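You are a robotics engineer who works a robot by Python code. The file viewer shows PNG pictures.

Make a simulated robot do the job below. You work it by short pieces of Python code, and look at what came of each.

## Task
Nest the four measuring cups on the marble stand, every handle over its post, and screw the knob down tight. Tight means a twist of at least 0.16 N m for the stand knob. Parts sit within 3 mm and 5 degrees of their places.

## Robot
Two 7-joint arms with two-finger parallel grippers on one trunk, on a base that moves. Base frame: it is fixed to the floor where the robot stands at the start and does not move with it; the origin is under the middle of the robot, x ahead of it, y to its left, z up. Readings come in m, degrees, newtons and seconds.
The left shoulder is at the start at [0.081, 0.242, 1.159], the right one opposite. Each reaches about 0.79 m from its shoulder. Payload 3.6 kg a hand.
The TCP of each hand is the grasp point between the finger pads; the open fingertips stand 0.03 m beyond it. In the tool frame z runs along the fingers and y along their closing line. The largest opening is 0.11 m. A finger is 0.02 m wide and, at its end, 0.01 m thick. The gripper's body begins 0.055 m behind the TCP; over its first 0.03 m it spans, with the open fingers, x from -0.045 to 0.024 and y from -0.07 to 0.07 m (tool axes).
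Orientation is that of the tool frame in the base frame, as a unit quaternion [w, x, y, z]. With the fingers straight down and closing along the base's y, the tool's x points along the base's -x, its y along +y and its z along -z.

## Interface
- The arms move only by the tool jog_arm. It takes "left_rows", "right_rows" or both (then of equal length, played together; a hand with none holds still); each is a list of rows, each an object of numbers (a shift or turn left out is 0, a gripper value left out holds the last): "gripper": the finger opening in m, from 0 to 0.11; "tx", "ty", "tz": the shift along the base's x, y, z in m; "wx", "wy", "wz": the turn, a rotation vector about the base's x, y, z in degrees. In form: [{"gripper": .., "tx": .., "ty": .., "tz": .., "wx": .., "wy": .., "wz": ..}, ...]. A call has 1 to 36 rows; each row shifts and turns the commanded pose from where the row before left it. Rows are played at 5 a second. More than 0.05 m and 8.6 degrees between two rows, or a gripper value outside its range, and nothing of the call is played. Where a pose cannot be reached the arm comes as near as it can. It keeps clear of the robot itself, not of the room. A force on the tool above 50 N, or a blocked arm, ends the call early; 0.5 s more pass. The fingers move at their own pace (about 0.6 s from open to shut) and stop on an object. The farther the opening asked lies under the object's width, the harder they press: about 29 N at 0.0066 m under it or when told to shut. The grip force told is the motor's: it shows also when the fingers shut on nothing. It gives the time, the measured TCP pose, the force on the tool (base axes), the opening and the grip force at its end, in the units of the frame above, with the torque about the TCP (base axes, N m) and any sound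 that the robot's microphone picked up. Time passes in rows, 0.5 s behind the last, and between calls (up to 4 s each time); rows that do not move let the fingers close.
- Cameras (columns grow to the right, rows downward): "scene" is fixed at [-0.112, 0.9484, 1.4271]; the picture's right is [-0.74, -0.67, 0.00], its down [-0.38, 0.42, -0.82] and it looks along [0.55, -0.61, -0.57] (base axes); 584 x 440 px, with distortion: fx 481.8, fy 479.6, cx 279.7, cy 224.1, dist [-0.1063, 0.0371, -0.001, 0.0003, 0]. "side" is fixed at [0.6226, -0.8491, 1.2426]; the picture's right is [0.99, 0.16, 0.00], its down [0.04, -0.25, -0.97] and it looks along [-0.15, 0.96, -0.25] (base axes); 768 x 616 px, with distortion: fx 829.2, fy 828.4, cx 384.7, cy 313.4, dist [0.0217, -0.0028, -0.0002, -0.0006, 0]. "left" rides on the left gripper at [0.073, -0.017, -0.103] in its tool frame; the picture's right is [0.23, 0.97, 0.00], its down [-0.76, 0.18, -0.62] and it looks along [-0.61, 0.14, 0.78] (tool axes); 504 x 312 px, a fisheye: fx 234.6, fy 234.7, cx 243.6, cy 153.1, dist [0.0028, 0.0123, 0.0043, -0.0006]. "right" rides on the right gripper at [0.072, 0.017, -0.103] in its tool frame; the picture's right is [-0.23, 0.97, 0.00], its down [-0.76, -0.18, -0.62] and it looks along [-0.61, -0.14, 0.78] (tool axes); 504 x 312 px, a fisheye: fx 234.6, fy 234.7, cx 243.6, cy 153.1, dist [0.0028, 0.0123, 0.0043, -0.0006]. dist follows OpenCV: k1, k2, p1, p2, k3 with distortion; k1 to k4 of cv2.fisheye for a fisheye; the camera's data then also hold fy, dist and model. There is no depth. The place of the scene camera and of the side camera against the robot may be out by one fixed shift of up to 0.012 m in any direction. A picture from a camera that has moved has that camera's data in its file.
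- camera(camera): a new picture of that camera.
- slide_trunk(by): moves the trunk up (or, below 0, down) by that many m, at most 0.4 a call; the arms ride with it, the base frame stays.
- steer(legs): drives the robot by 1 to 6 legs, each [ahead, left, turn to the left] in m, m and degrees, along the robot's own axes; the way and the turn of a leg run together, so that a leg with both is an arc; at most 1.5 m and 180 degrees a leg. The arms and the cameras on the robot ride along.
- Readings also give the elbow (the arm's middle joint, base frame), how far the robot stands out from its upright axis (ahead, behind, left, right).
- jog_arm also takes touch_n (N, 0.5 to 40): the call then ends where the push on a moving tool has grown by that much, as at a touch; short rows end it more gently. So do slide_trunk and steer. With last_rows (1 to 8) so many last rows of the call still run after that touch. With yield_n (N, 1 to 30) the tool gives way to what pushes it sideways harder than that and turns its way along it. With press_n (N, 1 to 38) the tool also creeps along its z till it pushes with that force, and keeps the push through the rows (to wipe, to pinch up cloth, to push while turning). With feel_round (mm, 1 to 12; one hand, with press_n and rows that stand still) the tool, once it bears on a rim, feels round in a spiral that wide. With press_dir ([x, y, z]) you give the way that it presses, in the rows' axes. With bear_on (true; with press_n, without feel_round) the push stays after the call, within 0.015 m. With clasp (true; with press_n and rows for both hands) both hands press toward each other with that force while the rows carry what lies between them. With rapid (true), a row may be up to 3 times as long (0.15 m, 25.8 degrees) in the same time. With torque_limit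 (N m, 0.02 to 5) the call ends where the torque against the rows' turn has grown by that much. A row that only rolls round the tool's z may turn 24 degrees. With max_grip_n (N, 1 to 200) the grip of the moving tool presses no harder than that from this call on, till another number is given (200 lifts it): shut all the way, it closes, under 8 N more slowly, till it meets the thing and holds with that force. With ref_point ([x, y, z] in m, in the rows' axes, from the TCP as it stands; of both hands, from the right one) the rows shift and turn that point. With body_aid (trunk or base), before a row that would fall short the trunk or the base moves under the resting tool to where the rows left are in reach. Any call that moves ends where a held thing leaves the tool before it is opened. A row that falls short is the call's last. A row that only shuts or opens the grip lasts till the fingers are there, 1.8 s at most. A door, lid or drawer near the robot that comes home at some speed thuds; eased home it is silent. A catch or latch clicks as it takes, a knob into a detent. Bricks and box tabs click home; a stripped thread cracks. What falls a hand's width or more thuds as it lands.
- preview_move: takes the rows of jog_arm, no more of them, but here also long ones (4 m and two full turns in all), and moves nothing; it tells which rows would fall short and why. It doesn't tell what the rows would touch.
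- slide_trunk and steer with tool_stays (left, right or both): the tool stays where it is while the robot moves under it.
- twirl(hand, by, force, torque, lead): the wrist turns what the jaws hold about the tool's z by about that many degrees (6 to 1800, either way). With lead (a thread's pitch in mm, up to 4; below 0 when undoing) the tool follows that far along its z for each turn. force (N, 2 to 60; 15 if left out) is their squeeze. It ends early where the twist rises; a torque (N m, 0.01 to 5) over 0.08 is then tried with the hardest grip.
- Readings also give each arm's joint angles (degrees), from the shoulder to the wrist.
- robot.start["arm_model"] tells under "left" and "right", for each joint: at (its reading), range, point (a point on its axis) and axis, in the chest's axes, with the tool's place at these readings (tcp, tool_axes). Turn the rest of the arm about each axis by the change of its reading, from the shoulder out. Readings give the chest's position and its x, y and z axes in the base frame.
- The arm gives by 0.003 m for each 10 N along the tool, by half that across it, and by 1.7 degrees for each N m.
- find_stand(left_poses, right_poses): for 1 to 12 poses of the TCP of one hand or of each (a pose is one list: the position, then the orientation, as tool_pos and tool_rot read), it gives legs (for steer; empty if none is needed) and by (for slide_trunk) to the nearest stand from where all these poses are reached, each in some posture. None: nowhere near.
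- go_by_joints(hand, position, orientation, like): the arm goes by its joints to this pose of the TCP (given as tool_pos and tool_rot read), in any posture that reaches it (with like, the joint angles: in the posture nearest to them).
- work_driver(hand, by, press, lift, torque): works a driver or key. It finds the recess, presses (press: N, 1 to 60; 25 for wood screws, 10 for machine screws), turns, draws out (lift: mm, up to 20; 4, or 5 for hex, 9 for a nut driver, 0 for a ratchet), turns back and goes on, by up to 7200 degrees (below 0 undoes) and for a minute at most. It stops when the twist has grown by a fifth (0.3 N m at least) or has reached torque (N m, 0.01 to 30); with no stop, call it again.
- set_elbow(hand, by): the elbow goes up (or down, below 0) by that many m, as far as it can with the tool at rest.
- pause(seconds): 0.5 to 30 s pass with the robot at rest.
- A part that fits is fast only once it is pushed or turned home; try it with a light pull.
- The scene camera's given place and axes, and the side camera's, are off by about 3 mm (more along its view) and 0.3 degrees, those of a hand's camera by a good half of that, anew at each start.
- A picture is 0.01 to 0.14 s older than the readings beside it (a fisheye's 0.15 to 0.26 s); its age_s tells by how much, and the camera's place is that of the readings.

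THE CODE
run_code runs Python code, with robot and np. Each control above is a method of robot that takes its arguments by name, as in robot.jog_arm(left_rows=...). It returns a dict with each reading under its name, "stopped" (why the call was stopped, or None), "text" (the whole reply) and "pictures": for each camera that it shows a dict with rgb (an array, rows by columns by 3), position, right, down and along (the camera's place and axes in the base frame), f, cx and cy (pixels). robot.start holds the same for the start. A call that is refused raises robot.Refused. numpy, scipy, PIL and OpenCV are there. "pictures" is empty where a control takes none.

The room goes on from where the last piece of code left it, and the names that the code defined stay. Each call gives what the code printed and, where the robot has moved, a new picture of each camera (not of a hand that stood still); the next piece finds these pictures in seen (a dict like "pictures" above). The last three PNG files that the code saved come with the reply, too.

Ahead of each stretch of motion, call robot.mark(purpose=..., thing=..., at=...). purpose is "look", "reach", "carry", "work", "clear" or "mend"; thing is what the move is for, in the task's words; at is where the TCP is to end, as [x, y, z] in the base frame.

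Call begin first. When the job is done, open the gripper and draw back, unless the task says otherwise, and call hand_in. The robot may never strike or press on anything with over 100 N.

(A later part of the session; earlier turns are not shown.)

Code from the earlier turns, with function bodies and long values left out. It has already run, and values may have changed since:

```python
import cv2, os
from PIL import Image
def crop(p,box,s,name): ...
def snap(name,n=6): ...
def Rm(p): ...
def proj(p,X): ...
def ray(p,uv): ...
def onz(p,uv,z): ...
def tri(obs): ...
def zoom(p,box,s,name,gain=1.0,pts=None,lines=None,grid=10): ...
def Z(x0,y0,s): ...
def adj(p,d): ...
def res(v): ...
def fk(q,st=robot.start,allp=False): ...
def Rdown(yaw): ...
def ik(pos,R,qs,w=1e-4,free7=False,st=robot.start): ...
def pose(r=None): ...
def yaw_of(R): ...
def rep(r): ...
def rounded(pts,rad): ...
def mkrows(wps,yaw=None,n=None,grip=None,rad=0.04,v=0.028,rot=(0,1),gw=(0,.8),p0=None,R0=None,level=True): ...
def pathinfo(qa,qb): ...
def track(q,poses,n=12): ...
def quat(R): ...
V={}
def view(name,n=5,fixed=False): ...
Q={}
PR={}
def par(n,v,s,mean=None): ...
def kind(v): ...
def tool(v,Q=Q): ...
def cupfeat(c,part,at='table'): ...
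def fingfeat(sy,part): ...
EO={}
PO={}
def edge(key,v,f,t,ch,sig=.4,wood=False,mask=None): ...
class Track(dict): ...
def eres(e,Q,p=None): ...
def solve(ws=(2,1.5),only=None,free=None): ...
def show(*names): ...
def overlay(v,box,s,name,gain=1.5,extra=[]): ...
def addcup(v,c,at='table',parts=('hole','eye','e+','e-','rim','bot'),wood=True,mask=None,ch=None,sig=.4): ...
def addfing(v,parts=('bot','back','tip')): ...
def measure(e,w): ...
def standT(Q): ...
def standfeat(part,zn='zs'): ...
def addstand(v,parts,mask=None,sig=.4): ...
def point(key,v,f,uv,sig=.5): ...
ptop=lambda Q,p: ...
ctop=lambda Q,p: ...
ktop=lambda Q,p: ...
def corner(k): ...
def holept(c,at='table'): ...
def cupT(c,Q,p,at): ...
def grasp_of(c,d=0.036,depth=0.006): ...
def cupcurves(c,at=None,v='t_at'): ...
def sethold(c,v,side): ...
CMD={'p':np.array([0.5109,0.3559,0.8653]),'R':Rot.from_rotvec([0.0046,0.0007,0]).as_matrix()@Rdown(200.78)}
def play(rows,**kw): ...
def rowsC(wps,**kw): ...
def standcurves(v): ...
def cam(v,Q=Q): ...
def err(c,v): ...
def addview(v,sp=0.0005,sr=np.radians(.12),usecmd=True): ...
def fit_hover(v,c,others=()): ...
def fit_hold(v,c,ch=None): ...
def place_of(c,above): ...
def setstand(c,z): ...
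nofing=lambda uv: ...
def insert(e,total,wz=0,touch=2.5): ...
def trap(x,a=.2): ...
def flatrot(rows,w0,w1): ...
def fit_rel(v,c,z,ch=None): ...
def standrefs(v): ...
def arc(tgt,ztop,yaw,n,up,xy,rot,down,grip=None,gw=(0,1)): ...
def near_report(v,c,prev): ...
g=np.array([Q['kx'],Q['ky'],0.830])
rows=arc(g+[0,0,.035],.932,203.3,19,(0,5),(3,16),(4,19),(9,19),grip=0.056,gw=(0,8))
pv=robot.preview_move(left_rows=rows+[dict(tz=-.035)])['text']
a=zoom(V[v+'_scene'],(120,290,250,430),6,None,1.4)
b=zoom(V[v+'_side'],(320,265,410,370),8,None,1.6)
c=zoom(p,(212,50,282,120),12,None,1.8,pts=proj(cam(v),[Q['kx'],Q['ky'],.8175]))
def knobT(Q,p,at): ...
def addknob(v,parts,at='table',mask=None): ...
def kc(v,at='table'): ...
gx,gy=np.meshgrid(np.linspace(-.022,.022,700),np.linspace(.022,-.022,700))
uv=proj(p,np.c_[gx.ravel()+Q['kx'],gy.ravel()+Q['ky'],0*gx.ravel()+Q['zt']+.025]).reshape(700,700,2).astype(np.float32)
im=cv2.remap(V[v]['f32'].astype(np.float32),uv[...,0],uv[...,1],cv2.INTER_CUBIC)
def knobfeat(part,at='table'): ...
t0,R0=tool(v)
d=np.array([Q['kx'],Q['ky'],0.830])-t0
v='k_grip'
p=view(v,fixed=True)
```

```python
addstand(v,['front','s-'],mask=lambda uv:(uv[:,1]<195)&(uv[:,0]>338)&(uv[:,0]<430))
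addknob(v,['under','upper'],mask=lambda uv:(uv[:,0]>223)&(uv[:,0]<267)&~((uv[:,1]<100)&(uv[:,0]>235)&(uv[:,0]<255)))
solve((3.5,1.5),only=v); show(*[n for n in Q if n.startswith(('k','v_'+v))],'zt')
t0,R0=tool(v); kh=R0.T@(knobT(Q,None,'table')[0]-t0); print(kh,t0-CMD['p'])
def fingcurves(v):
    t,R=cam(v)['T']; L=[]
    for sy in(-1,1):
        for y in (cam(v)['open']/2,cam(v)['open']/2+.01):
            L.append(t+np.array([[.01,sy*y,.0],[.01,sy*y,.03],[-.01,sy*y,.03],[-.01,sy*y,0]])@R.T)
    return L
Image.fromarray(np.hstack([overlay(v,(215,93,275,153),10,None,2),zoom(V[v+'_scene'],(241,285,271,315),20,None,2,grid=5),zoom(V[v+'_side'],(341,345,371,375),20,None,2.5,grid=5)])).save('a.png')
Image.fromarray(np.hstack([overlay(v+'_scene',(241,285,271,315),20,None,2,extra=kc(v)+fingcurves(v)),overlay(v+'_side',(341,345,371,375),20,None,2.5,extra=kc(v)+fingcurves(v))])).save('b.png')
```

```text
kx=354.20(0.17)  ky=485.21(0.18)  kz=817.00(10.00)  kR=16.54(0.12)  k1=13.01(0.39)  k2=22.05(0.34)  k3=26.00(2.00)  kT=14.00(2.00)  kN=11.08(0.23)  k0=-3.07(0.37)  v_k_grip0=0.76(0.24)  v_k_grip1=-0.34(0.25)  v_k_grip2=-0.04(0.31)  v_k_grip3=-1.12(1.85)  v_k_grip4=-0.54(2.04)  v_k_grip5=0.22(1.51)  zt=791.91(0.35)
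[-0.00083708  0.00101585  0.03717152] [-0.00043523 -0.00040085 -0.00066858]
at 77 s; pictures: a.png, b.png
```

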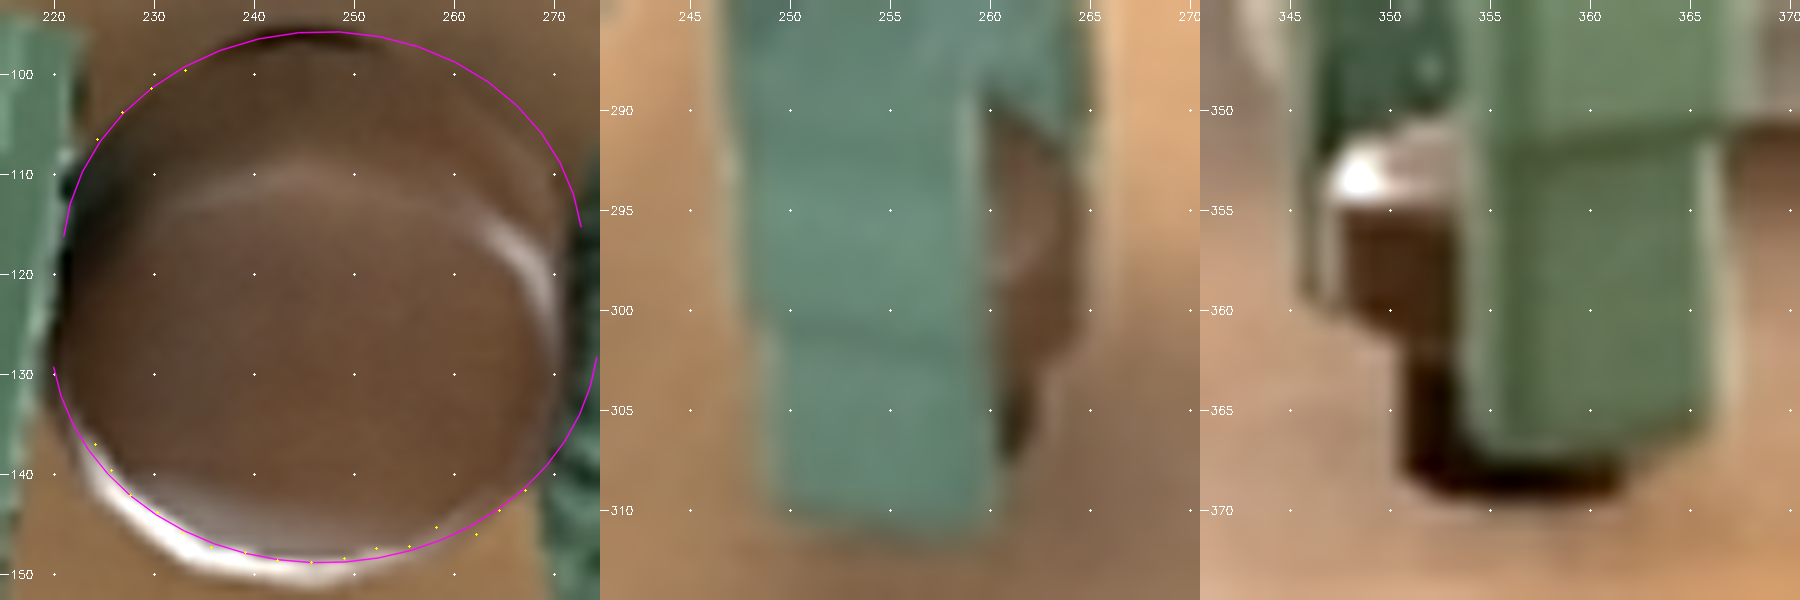

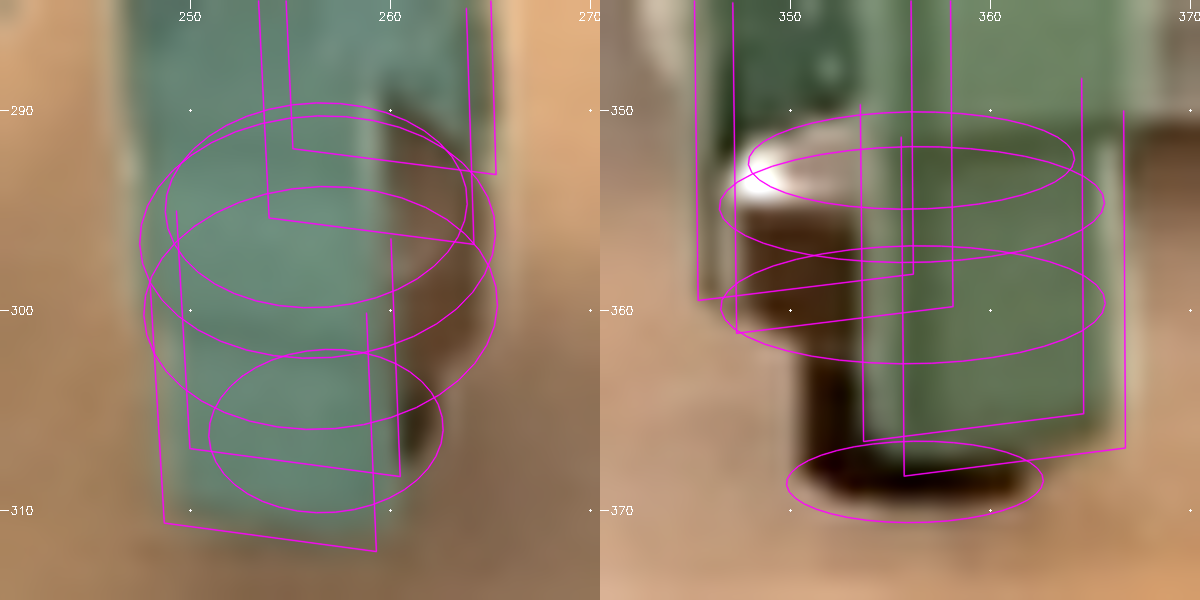

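```python
for k in [k for k in EO if k.startswith('k_grip:k:')]: del EO[k]
par('kh0',-.0018,.001); par('kh1',0,.0003); par('kh2',.0373,.0004)
ya=293.3; tgt=np.array([Q['px'],Q['py'],Q['zp']+.006])-Rdown(ya)@[Q['kh0'],Q['kh1'],.038]
robot.mark(purpose='carry',thing='stand knob onto the post',at=[float(tgt[0]),float(tgt[1]),0.914])
rows=arc(tgt,.942,ya,20,(0,10),(4,17),(3,17),(14,20))
pv=robot.preview_move(left_rows=rows)['text']; print(pv); assert 'every row' in pv
r=play(rows)
v='k_near'; p=view(v,fixed=True); addview(v)
overlay(v,(160,10,340,190),6,'a.png',1.6,extra=kc(v,'hand')+standcurves(v));
Image.fromarray(np.hstack([zoom(p,(215,93,275,153),10,None,2),zoom(V[v+'_scene'],(180,280,220,320),15,None,2,grid=5),zoom(V[v+'_side'],(350,278,390,318),15,None,2.2,grid=5)])).save('b.png')
```

```text
every row is in reach
t 80.8 stop None pos [0.3595 0.6078 0.9223] yaw 293.51 z [-2.8e-03 -6.0e-04 -1.0e+00] open 0.0321 gf 22.9 F [0.1, 0.3, -0.8] T [0.0, 0.02, 0.03] q [-0.2, 113.9, -27.3, 91.0, 135.8, -64.4, 119.0] elbow [0.1234, 0.534, 1.2667]
  >> left joints allow a turn about the tool's z of: [300.0, -80.0]
  reading-cmd mm [ 0.4  0.7 -0.9] deg [-0.03  0.16  0.21]
at 81 s; pictures: scene, left, side, a.png, b.png
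```

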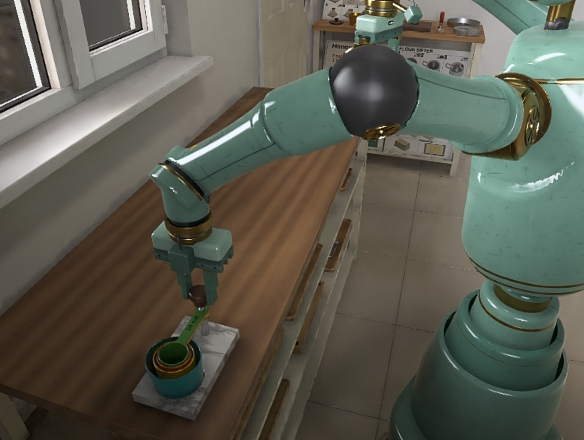

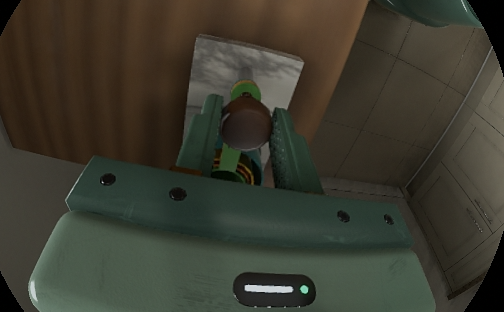

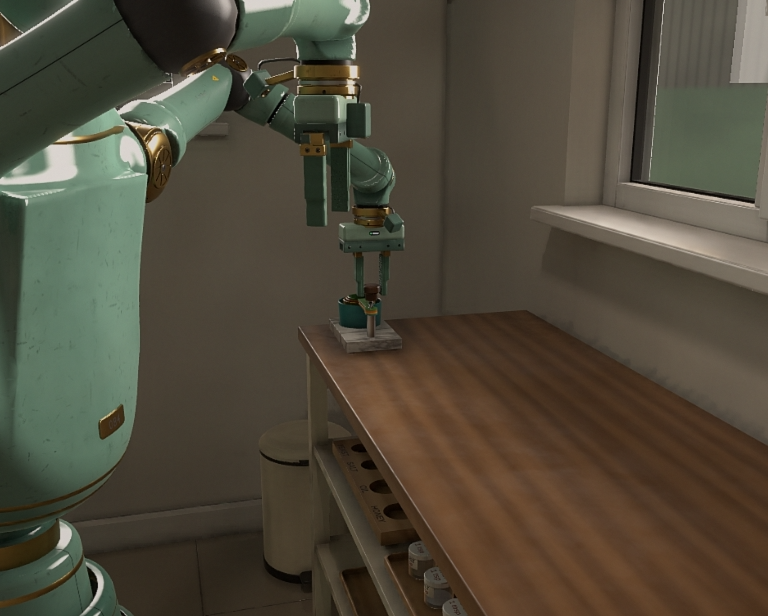

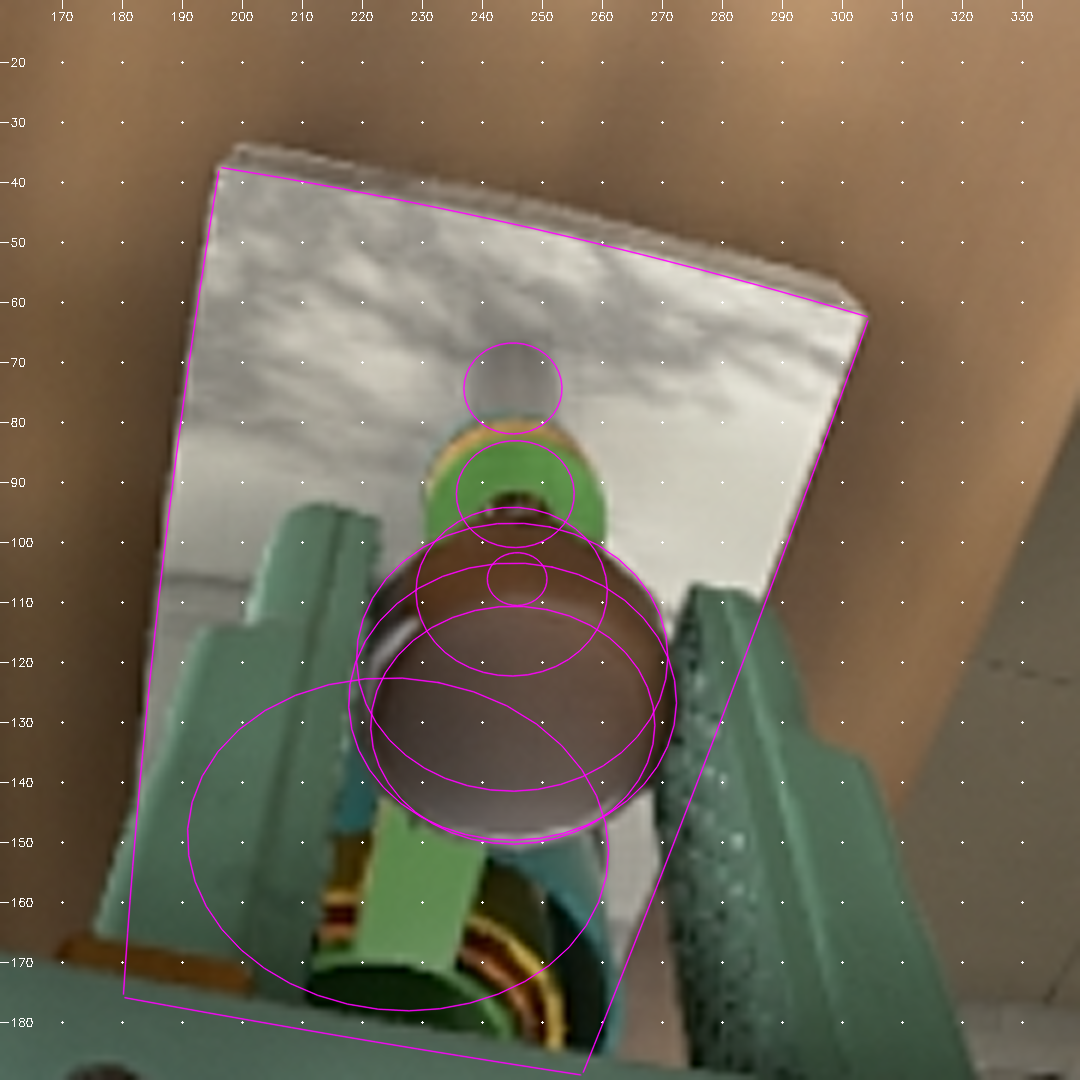

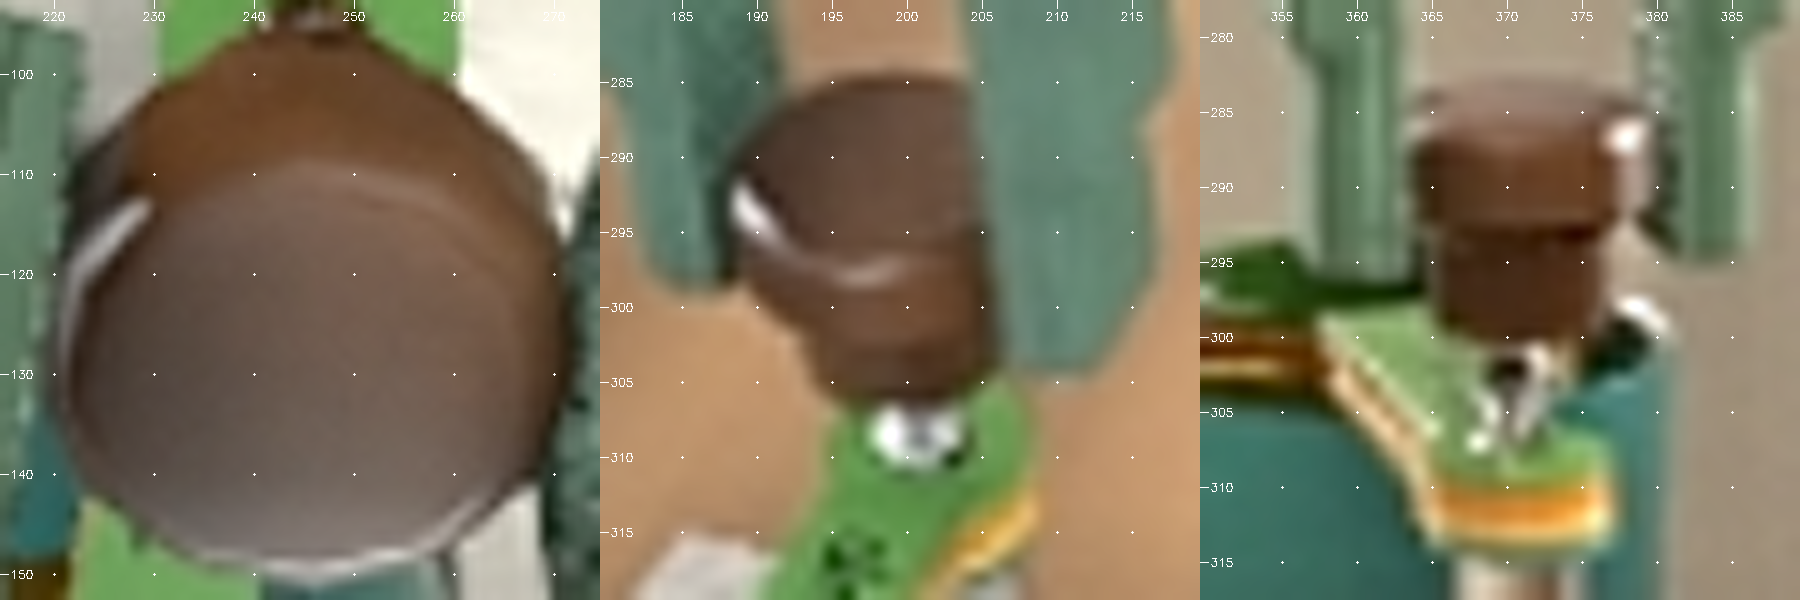

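```python
addstand(v,['front','s+','s-'],mask=lambda uv:((uv[:,0]<200)&(uv[:,1]<122))|(uv[:,1]<105))
addknob(v,['under'],'hand',mask=lambda uv:(uv[:,0]>224)&(uv[:,0]<269)&~((uv[:,0]>236)&(uv[:,0]<255)))
addknob(v,['upper'],'hand',mask=lambda uv:(uv[:,0]>224)&(uv[:,0]<267))
solve((2,1.5),only=v); show(*[n for n in Q if n.startswith(('k','v_'+v))],'zt','zp','px','py')
o,R=knobT(Q,cam(v),'hand'); e=np.array([Q['px'],Q['py'],Q['zp']])-o; print(e*1000,tool(v)[0]-CMD['p'],R[:,2])
Image.fromarray(np.hstack([overlay(v,(215,93,275,153),10,None,2),overlay(v+'_scene',(180,280,220,320),15,None,2,extra=kc(v,'hand')+standcurves(v)[-2:]),overlay(v+'_side',(350,278,390,318),15,None,2.2,extra=kc(v,'hand')+standcurves(v)[-2:])])).save('b.png')
```

```text
kx=354.25(0.17)  ky=485.22(0.19)  kz=817.00(10.00)  kR=16.54(0.12)  k1=13.01(0.39)  k2=22.41(0.33)  k3=26.00(2.00)  kT=14.00(2.00)  kN=11.05(0.23)  k0=-3.01(0.37)  kh0=-1.82(0.29)  kh1=0.06(0.16)  kh2=37.01(0.36)  v_k_near0=-0.66(0.28)  v_k_near1=-0.99(0.28)  v_k_near2=0.83(0.35)  v_k_near3=-0.29(1.93)  v_k_near4=0.73(1.90)  v_k_near5=0.33(1.82)  zt=791.66(0.33)  zp=879.01(0.42)  px=358.41(0.14)  py=608.82(0.18)
[ 0.04764477 -0.46161    -7.33729875] [0.00015638 0.00055197 0.0001706 ] [0.00284951 0.00145003 0.99999489]
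at 81 s; pictures: b.png
```

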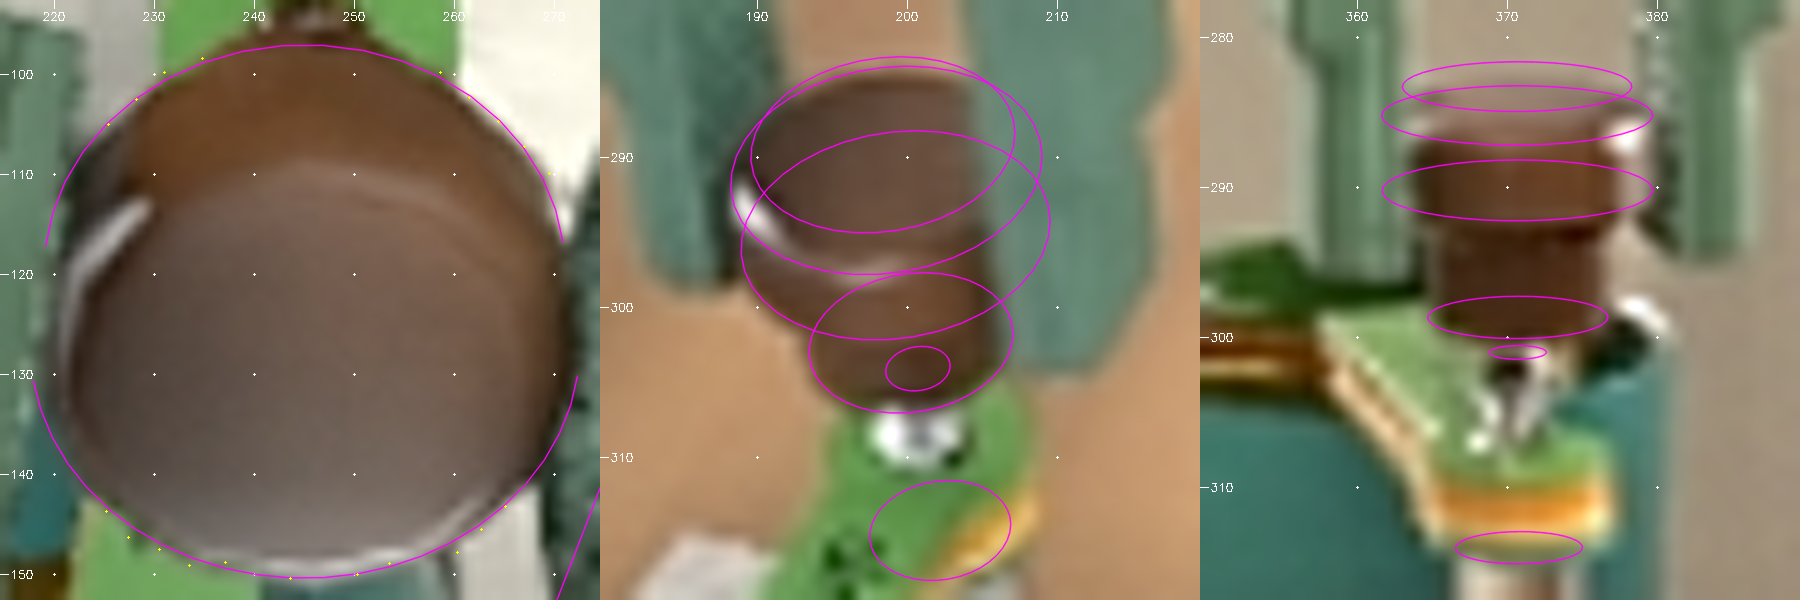

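```python
e=np.array([-.0001,-.0007]); p0=CMD['p'].copy(); R0=CMD['R'].copy()
r=play([dict(tx=e[0],ty=e[1],tz=-.001)]+[dict(tz=-.0015)]*8,touch_n=3)
if r['stopped']: CMD['p'][:2]=p0[:2]+e; CMD['R']=R0
def kshow(v):
    Image.fromarray(np.hstack([zoom(V[v],(205,73,285,153),7.5,None,2),zoom(V[v+'_scene'],(180,285,220,325),15,None,2,grid=5),zoom(V[v+'_side'],(350,280,390,320),15,None,2.2,grid=5)])).save('b.png')
v='k_on'; p=view(v,4,fixed=True); addview(v); kshow(v)
addstand(v,['front','s+','s-'],mask=lambda uv:((uv[:,0]<200)&(uv[:,1]<122))|(uv[:,1]<105))
solve((2,1.5),only=v); o,R=knobT(Q,cam(v),'hand'); print((np.array([Q['px'],Q['py'],Q['zp']])-o)*1000,tool(v)[0])
```

```text
t 82.9 stop stopped in row 8 (left hand): the force on the tool changed by as much as was asked; the commanded pose now lies on the row's line, as far along as the tool got pos [0.3589 0.6075 0.9137] yaw 293.41 z [-4.4e-03  5.0e-04 -1.0e+00] open 0.0321 gf 23.0 F [1.6, 0.8, -0.7] T [0.02, 0.05, 0.02] q [-1.1, 113.0, -27.0, 91.2, 134.5, -63.4, 119.3] elbow [0.1242, 0.533, 1.262]
  >> left joints allow a turn about the tool's z of: [300.0, -80.0]
  >> stopped in row 8 (left hand): the force on the tool changed by as much as was asked; the commanded pose now lies on the row's line, as far along as the tool got
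  reading-cmd mm [0. 0. 0.] deg [0. 0. 0.]
[0.18053999 0.08041709 3.19100649] [0.35906602 0.60716926 0.91285727]
at 83 s; pictures: scene, left, side, b.png
```

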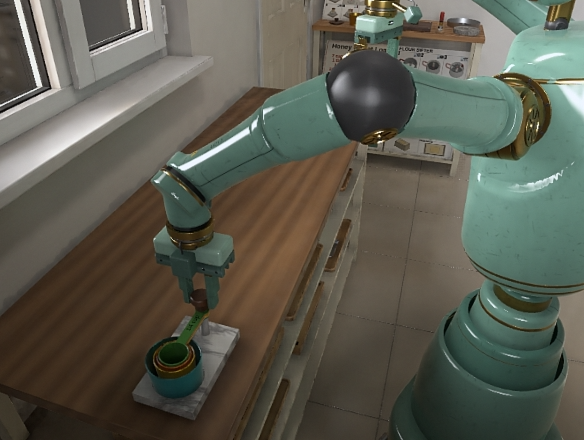

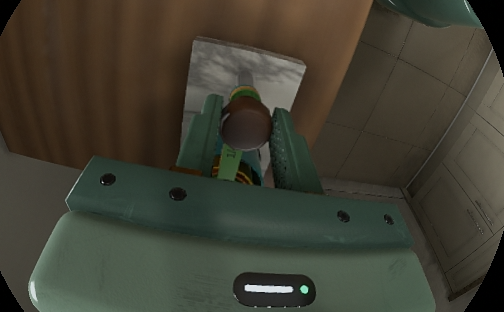

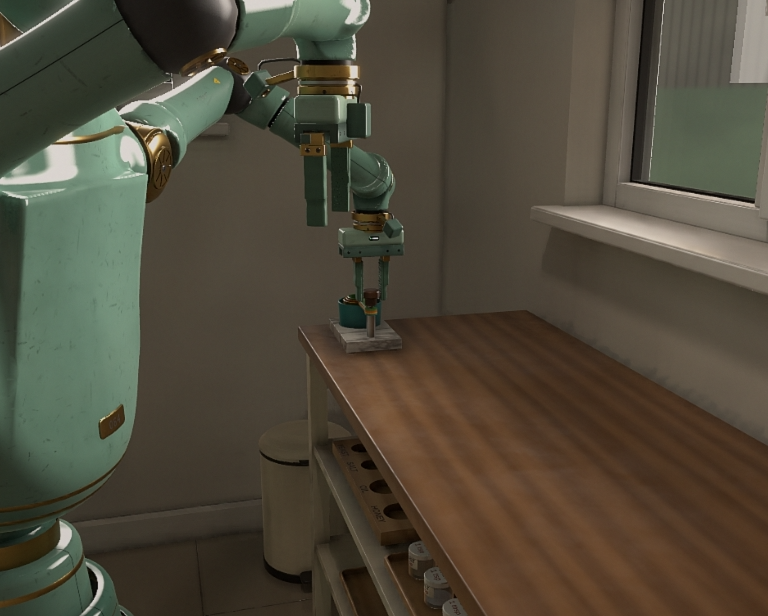

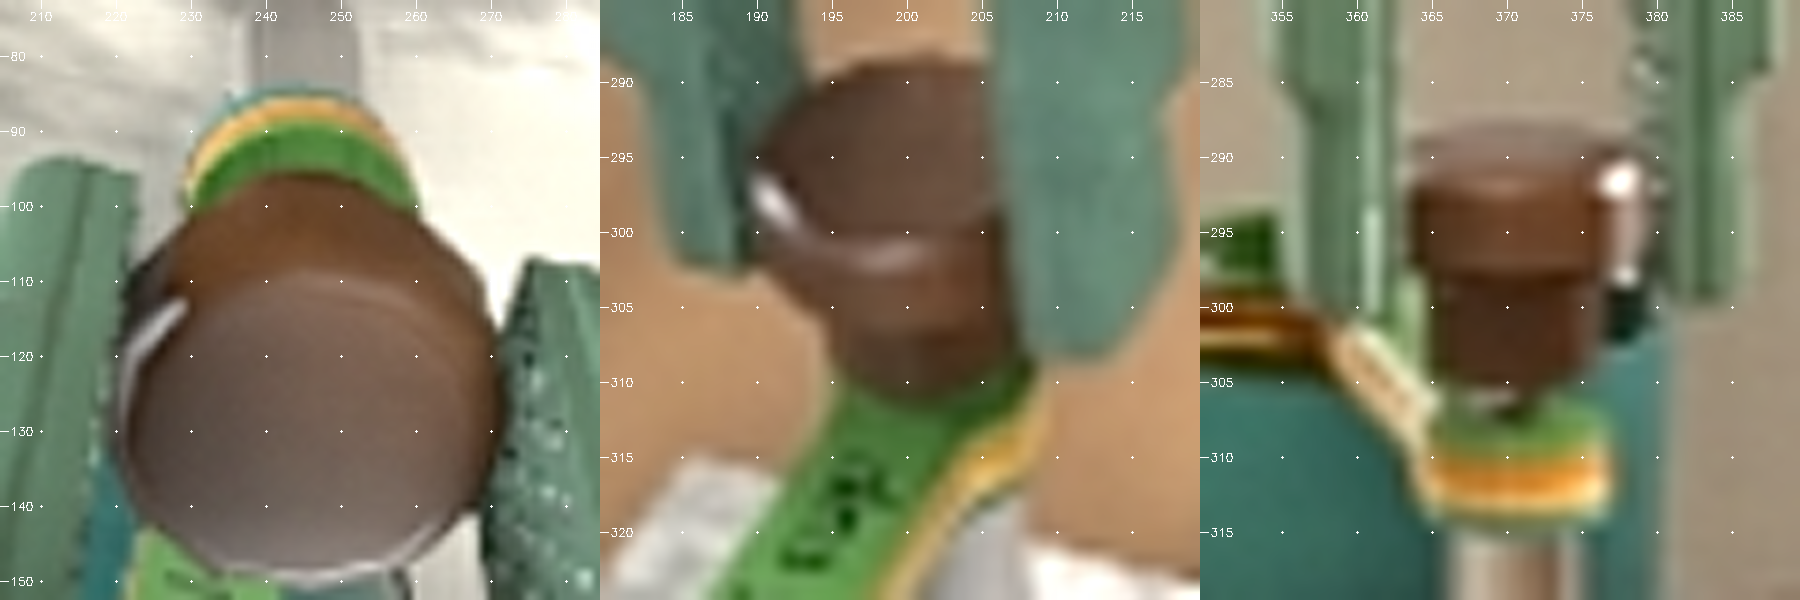

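```python
robot.mark(purpose='work',thing='stand knob: screw it down',at=[float(Q['px']),float(Q['py']),0.907])
ref=(Rdown(293.3)@[-.0019,0,0]).tolist()
try:
    r=rep(robot.jog_arm(left_rows=[dict(wz=-a) for a in [4,8]+[12]*21+[6]],press_n=4,torque_limit=0.12,ref_point=ref))
except robot.Refused as ex:
    print('refused',ex)
    r=rep(robot.jog_arm(left_rows=[dict(wz=-a) for a in [4]+[8.4]*31+[5.6]],press_n=4,torque_limit=0.12,ref_point=ref))
CMD['p'],CMD['R']=pose()
v='k_t1'; p=view(v,4,fixed=True); addview(v,usecmd=False); kshow(v)
overlay(v,(110,0,400,200),4,'a.png',1.6,extra=kc(v,'hand')+standcurves(v)); print(tool(v)[0])
```

```text
t 88.2 stop None pos [0.3585 0.6079 0.9109] yaw 23.32 z [ 0.0024 -0.0016 -1.    ] open 0.0321 gf 23.3 F [-2.0, -0.8, 4.0] T [-0.03, 0.0, 0.03] q [35.9, 98.2, -45.0, 90.4, 122.4, -84.7, -138.1] elbow [0.0861, 0.5539, 1.1905]
  >> left joints allow a turn about the tool's z of: [30.0, -350.0]
[0.35869309 0.60830272 0.91140573]
at 88 s; pictures: scene, left, side, b.png, a.png
```

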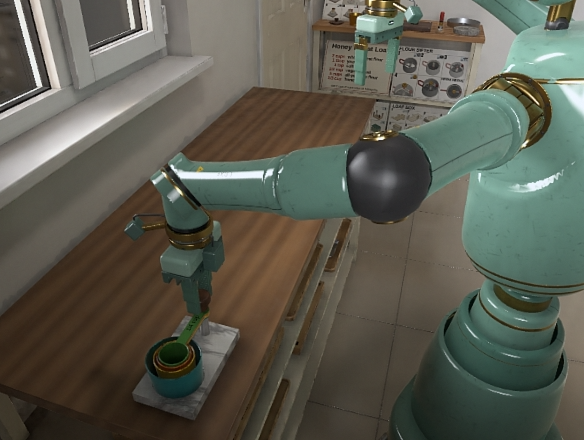

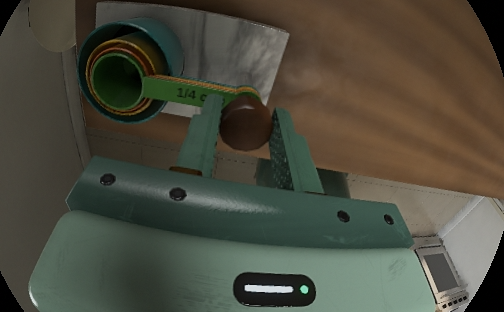

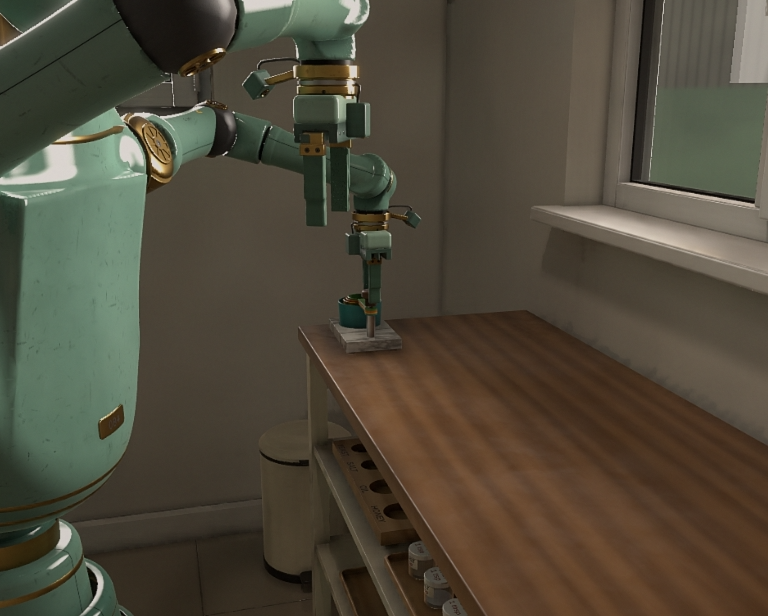

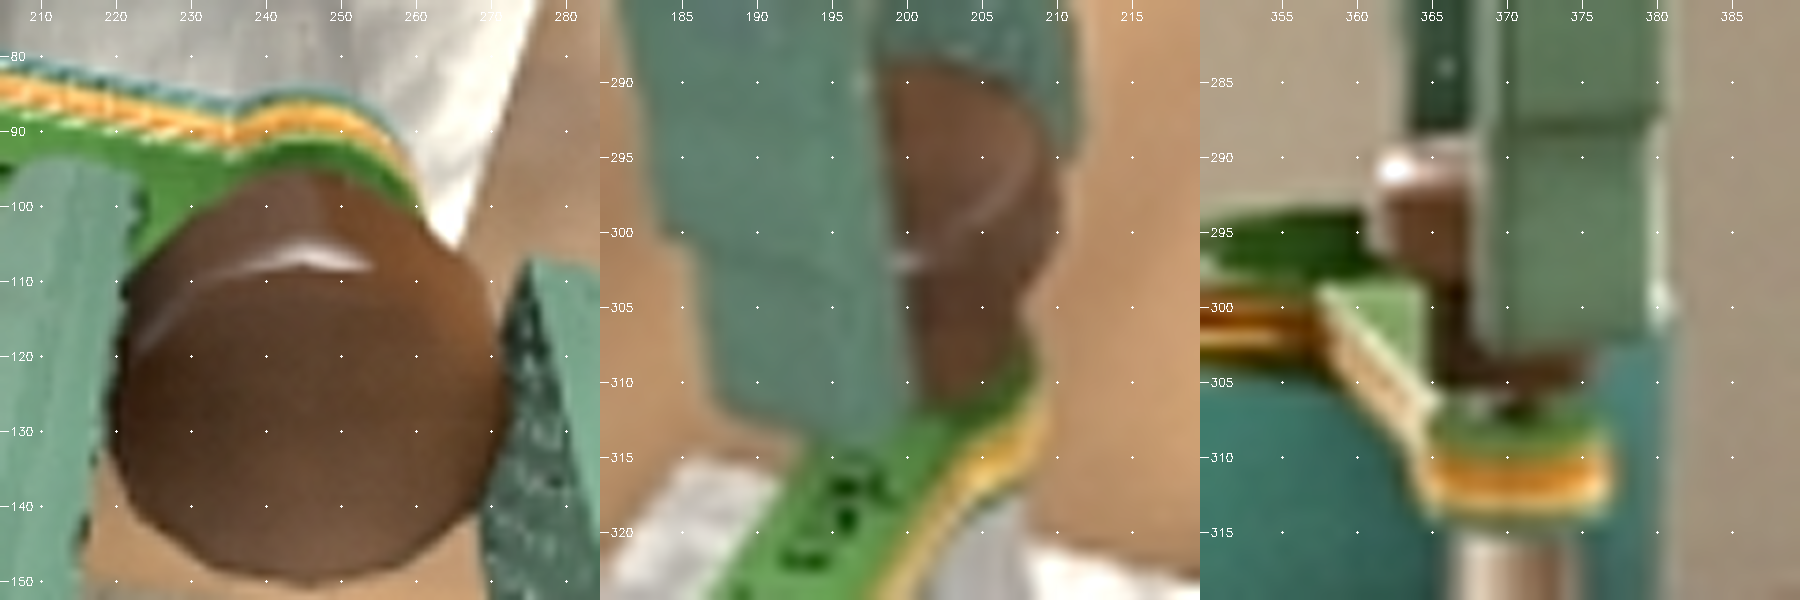

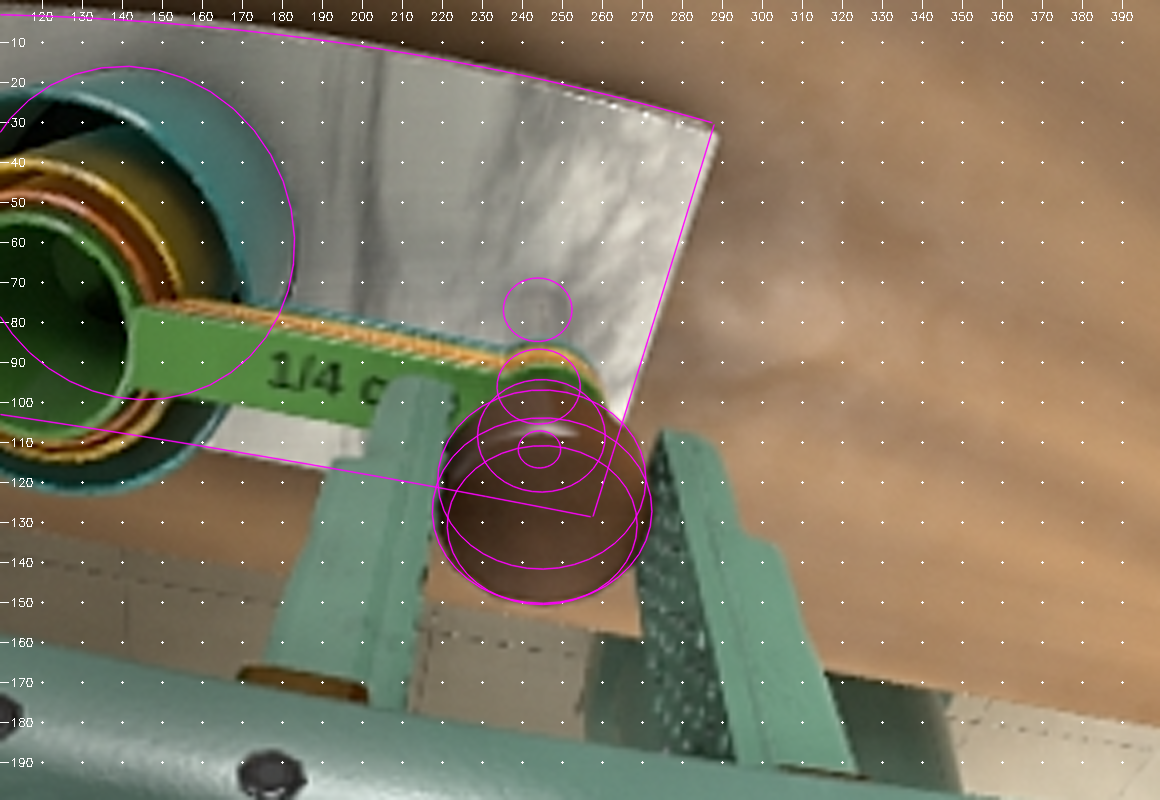

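```python
addview(v,.001,usecmd=False)
addstand(v,['front','s+'],mask=lambda uv:(uv[:,1]<100)&(uv[:,1]>5)); addstand(v,['s-'],mask=lambda uv:(uv[:,0]>166)&(uv[:,0]<188)); addstand(v,['back'],mask=lambda uv:(uv[:,1]<22))
solve((3,1.5),only=v); o,R=knobT(Q,cam(v),'hand'); print((np.array([Q['px'],Q['py'],Q['zp']])-o)*1000,tool(v)[0],R[:,2]); show(*[n for n in Q if n.startswith(('v_'+v))])
overlay(v,(60,0,400,200),4,'a.png',1.6,extra=kc(v,'hand')+standcurves(v));
for n in('k_near','k_on','k_t1'):
    print(n,V[n+'_side']['f32'][298:312,372:375].mean((1,2)).round(0))
print(r['text'])
```

```text
[1.50745088 0.53291014 4.67647913] [0.35835981 0.60902489 0.91140542] [-3.80271580e-03  3.55732599e-04  9.99992706e-01]
v_k_t10=-0.53(0.32)  v_k_t11=0.32(0.34)  v_k_t12=-0.51(0.40)  v_k_t13=1.64(1.96)  v_k_t14=-0.86(2.00)  v_k_t15=1.51(1.94)
k_near [17. 17. 24. 65. 70. 56. 55. 45. 43. 45. 48. 51. 48. 56.]
k_on [13. 15. 16. 17. 17. 17. 17. 21. 32. 37. 38. 44. 49. 56.]
k_t1 [42. 41. 40. 38. 35. 26. 18. 18. 29. 29. 29. 37. 43. 49.]
clock: 88.2
left_tool_pos: [0.3585, 0.6079, 0.9109]
left_tool_rot: [0.001, 0.979, 0.202, 0.001]
left_ft_force: [-2.0, -0.8, 4.0]
left_wrist_torque: [-0.03, 0.0, 0.03]
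left_opening: 0.0321
left_finger_force: 23.3
left_joint angles: [35.9, 98.2, -45.0, 90.4, 122.4, -84.7, -138.1]
left_elbow: [0.0861, 0.5539, 1.1905]
right_tool_pos: [0.4081, 0.0508, 1.1437]
right_tool_rot: [0.0, 0.001, 1.0, -0.001]
right_ft_force: [-0.3, 0.0, 0.7]
right_wrist_torque: [0.01, 0.03, -0.03]
right_opening: 0.11
right_finger_force: 0.1
right_joint angles: [127.9, 3.6, -90.1, 88.0, -99.1, 113.1, -132.2]
right_elbow: [0.3553, -0.2336, 1.3084]
left joints allow a turn about the tool's z of: [30.0, -350.0]
trunk travel left (down, up): [-0.276, 0.487]
robot x, y, heading: [-0.002, -0.0012, -0.1]
stands out: [0.468, 0.27, 0.679, 0.303]
chest position: [0.0621, -0.0006, 1.1626]
chest axes: [[0.9854, 0.0, -0.1704], [0.0, 1.0, 0.0001], [0.1704, -0.0001, 0.9854]]
at 88 s; pictures: a.png
```

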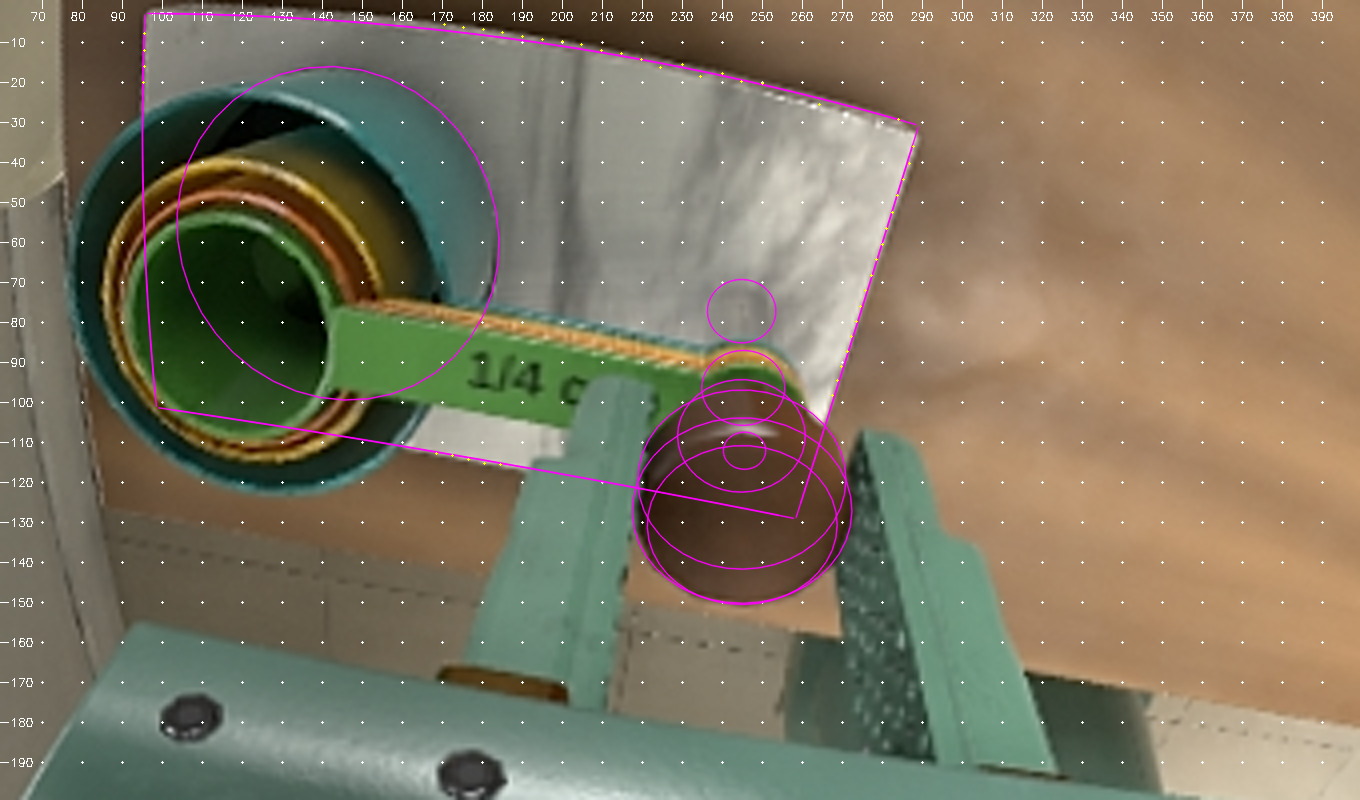

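```python
V['k_t1_side']=snap('side',8); V['k_t1_scene']=snap('scene',8)
axis=[np.array([[Q['px'],Q['py'],.82],[Q['px'],Q['py'],.96]])]
A=[overlay(v+'_side',(350,278,390,322),14,None,2.2,extra=kc(v,'hand')+fingcurves(v)+axis),zoom(V[v+'_side'],(350,278,390,322),14,None,2.6,grid=5),overlay(v+'_scene',(180,280,220,324),14,None,2,extra=kc(v,'hand')+fingcurves(v)+axis)]
w='k_on'
B=[overlay(w+'_side',(350,278,390,322),14,None,2.2,extra=kc(w,'hand')+fingcurves(w)+axis),zoom(V[w+'_side'],(350,278,390,322),14,None,2.6,grid=5),overlay(w+'_scene',(180,280,220,324),14,None,2,extra=kc(w,'hand')+fingcurves(w)+axis)]
Image.fromarray(np.vstack([np.hstack(A),np.hstack(B)])).save('a.png')
Image.fromarray(np.hstack([zoom(V[n],(215,90,277,154),8,None,2.2) for n in('k_grip','k_on','k_t1')])).save('b.png')
```

```text
at 88 s; pictures: a.png, b.png
```

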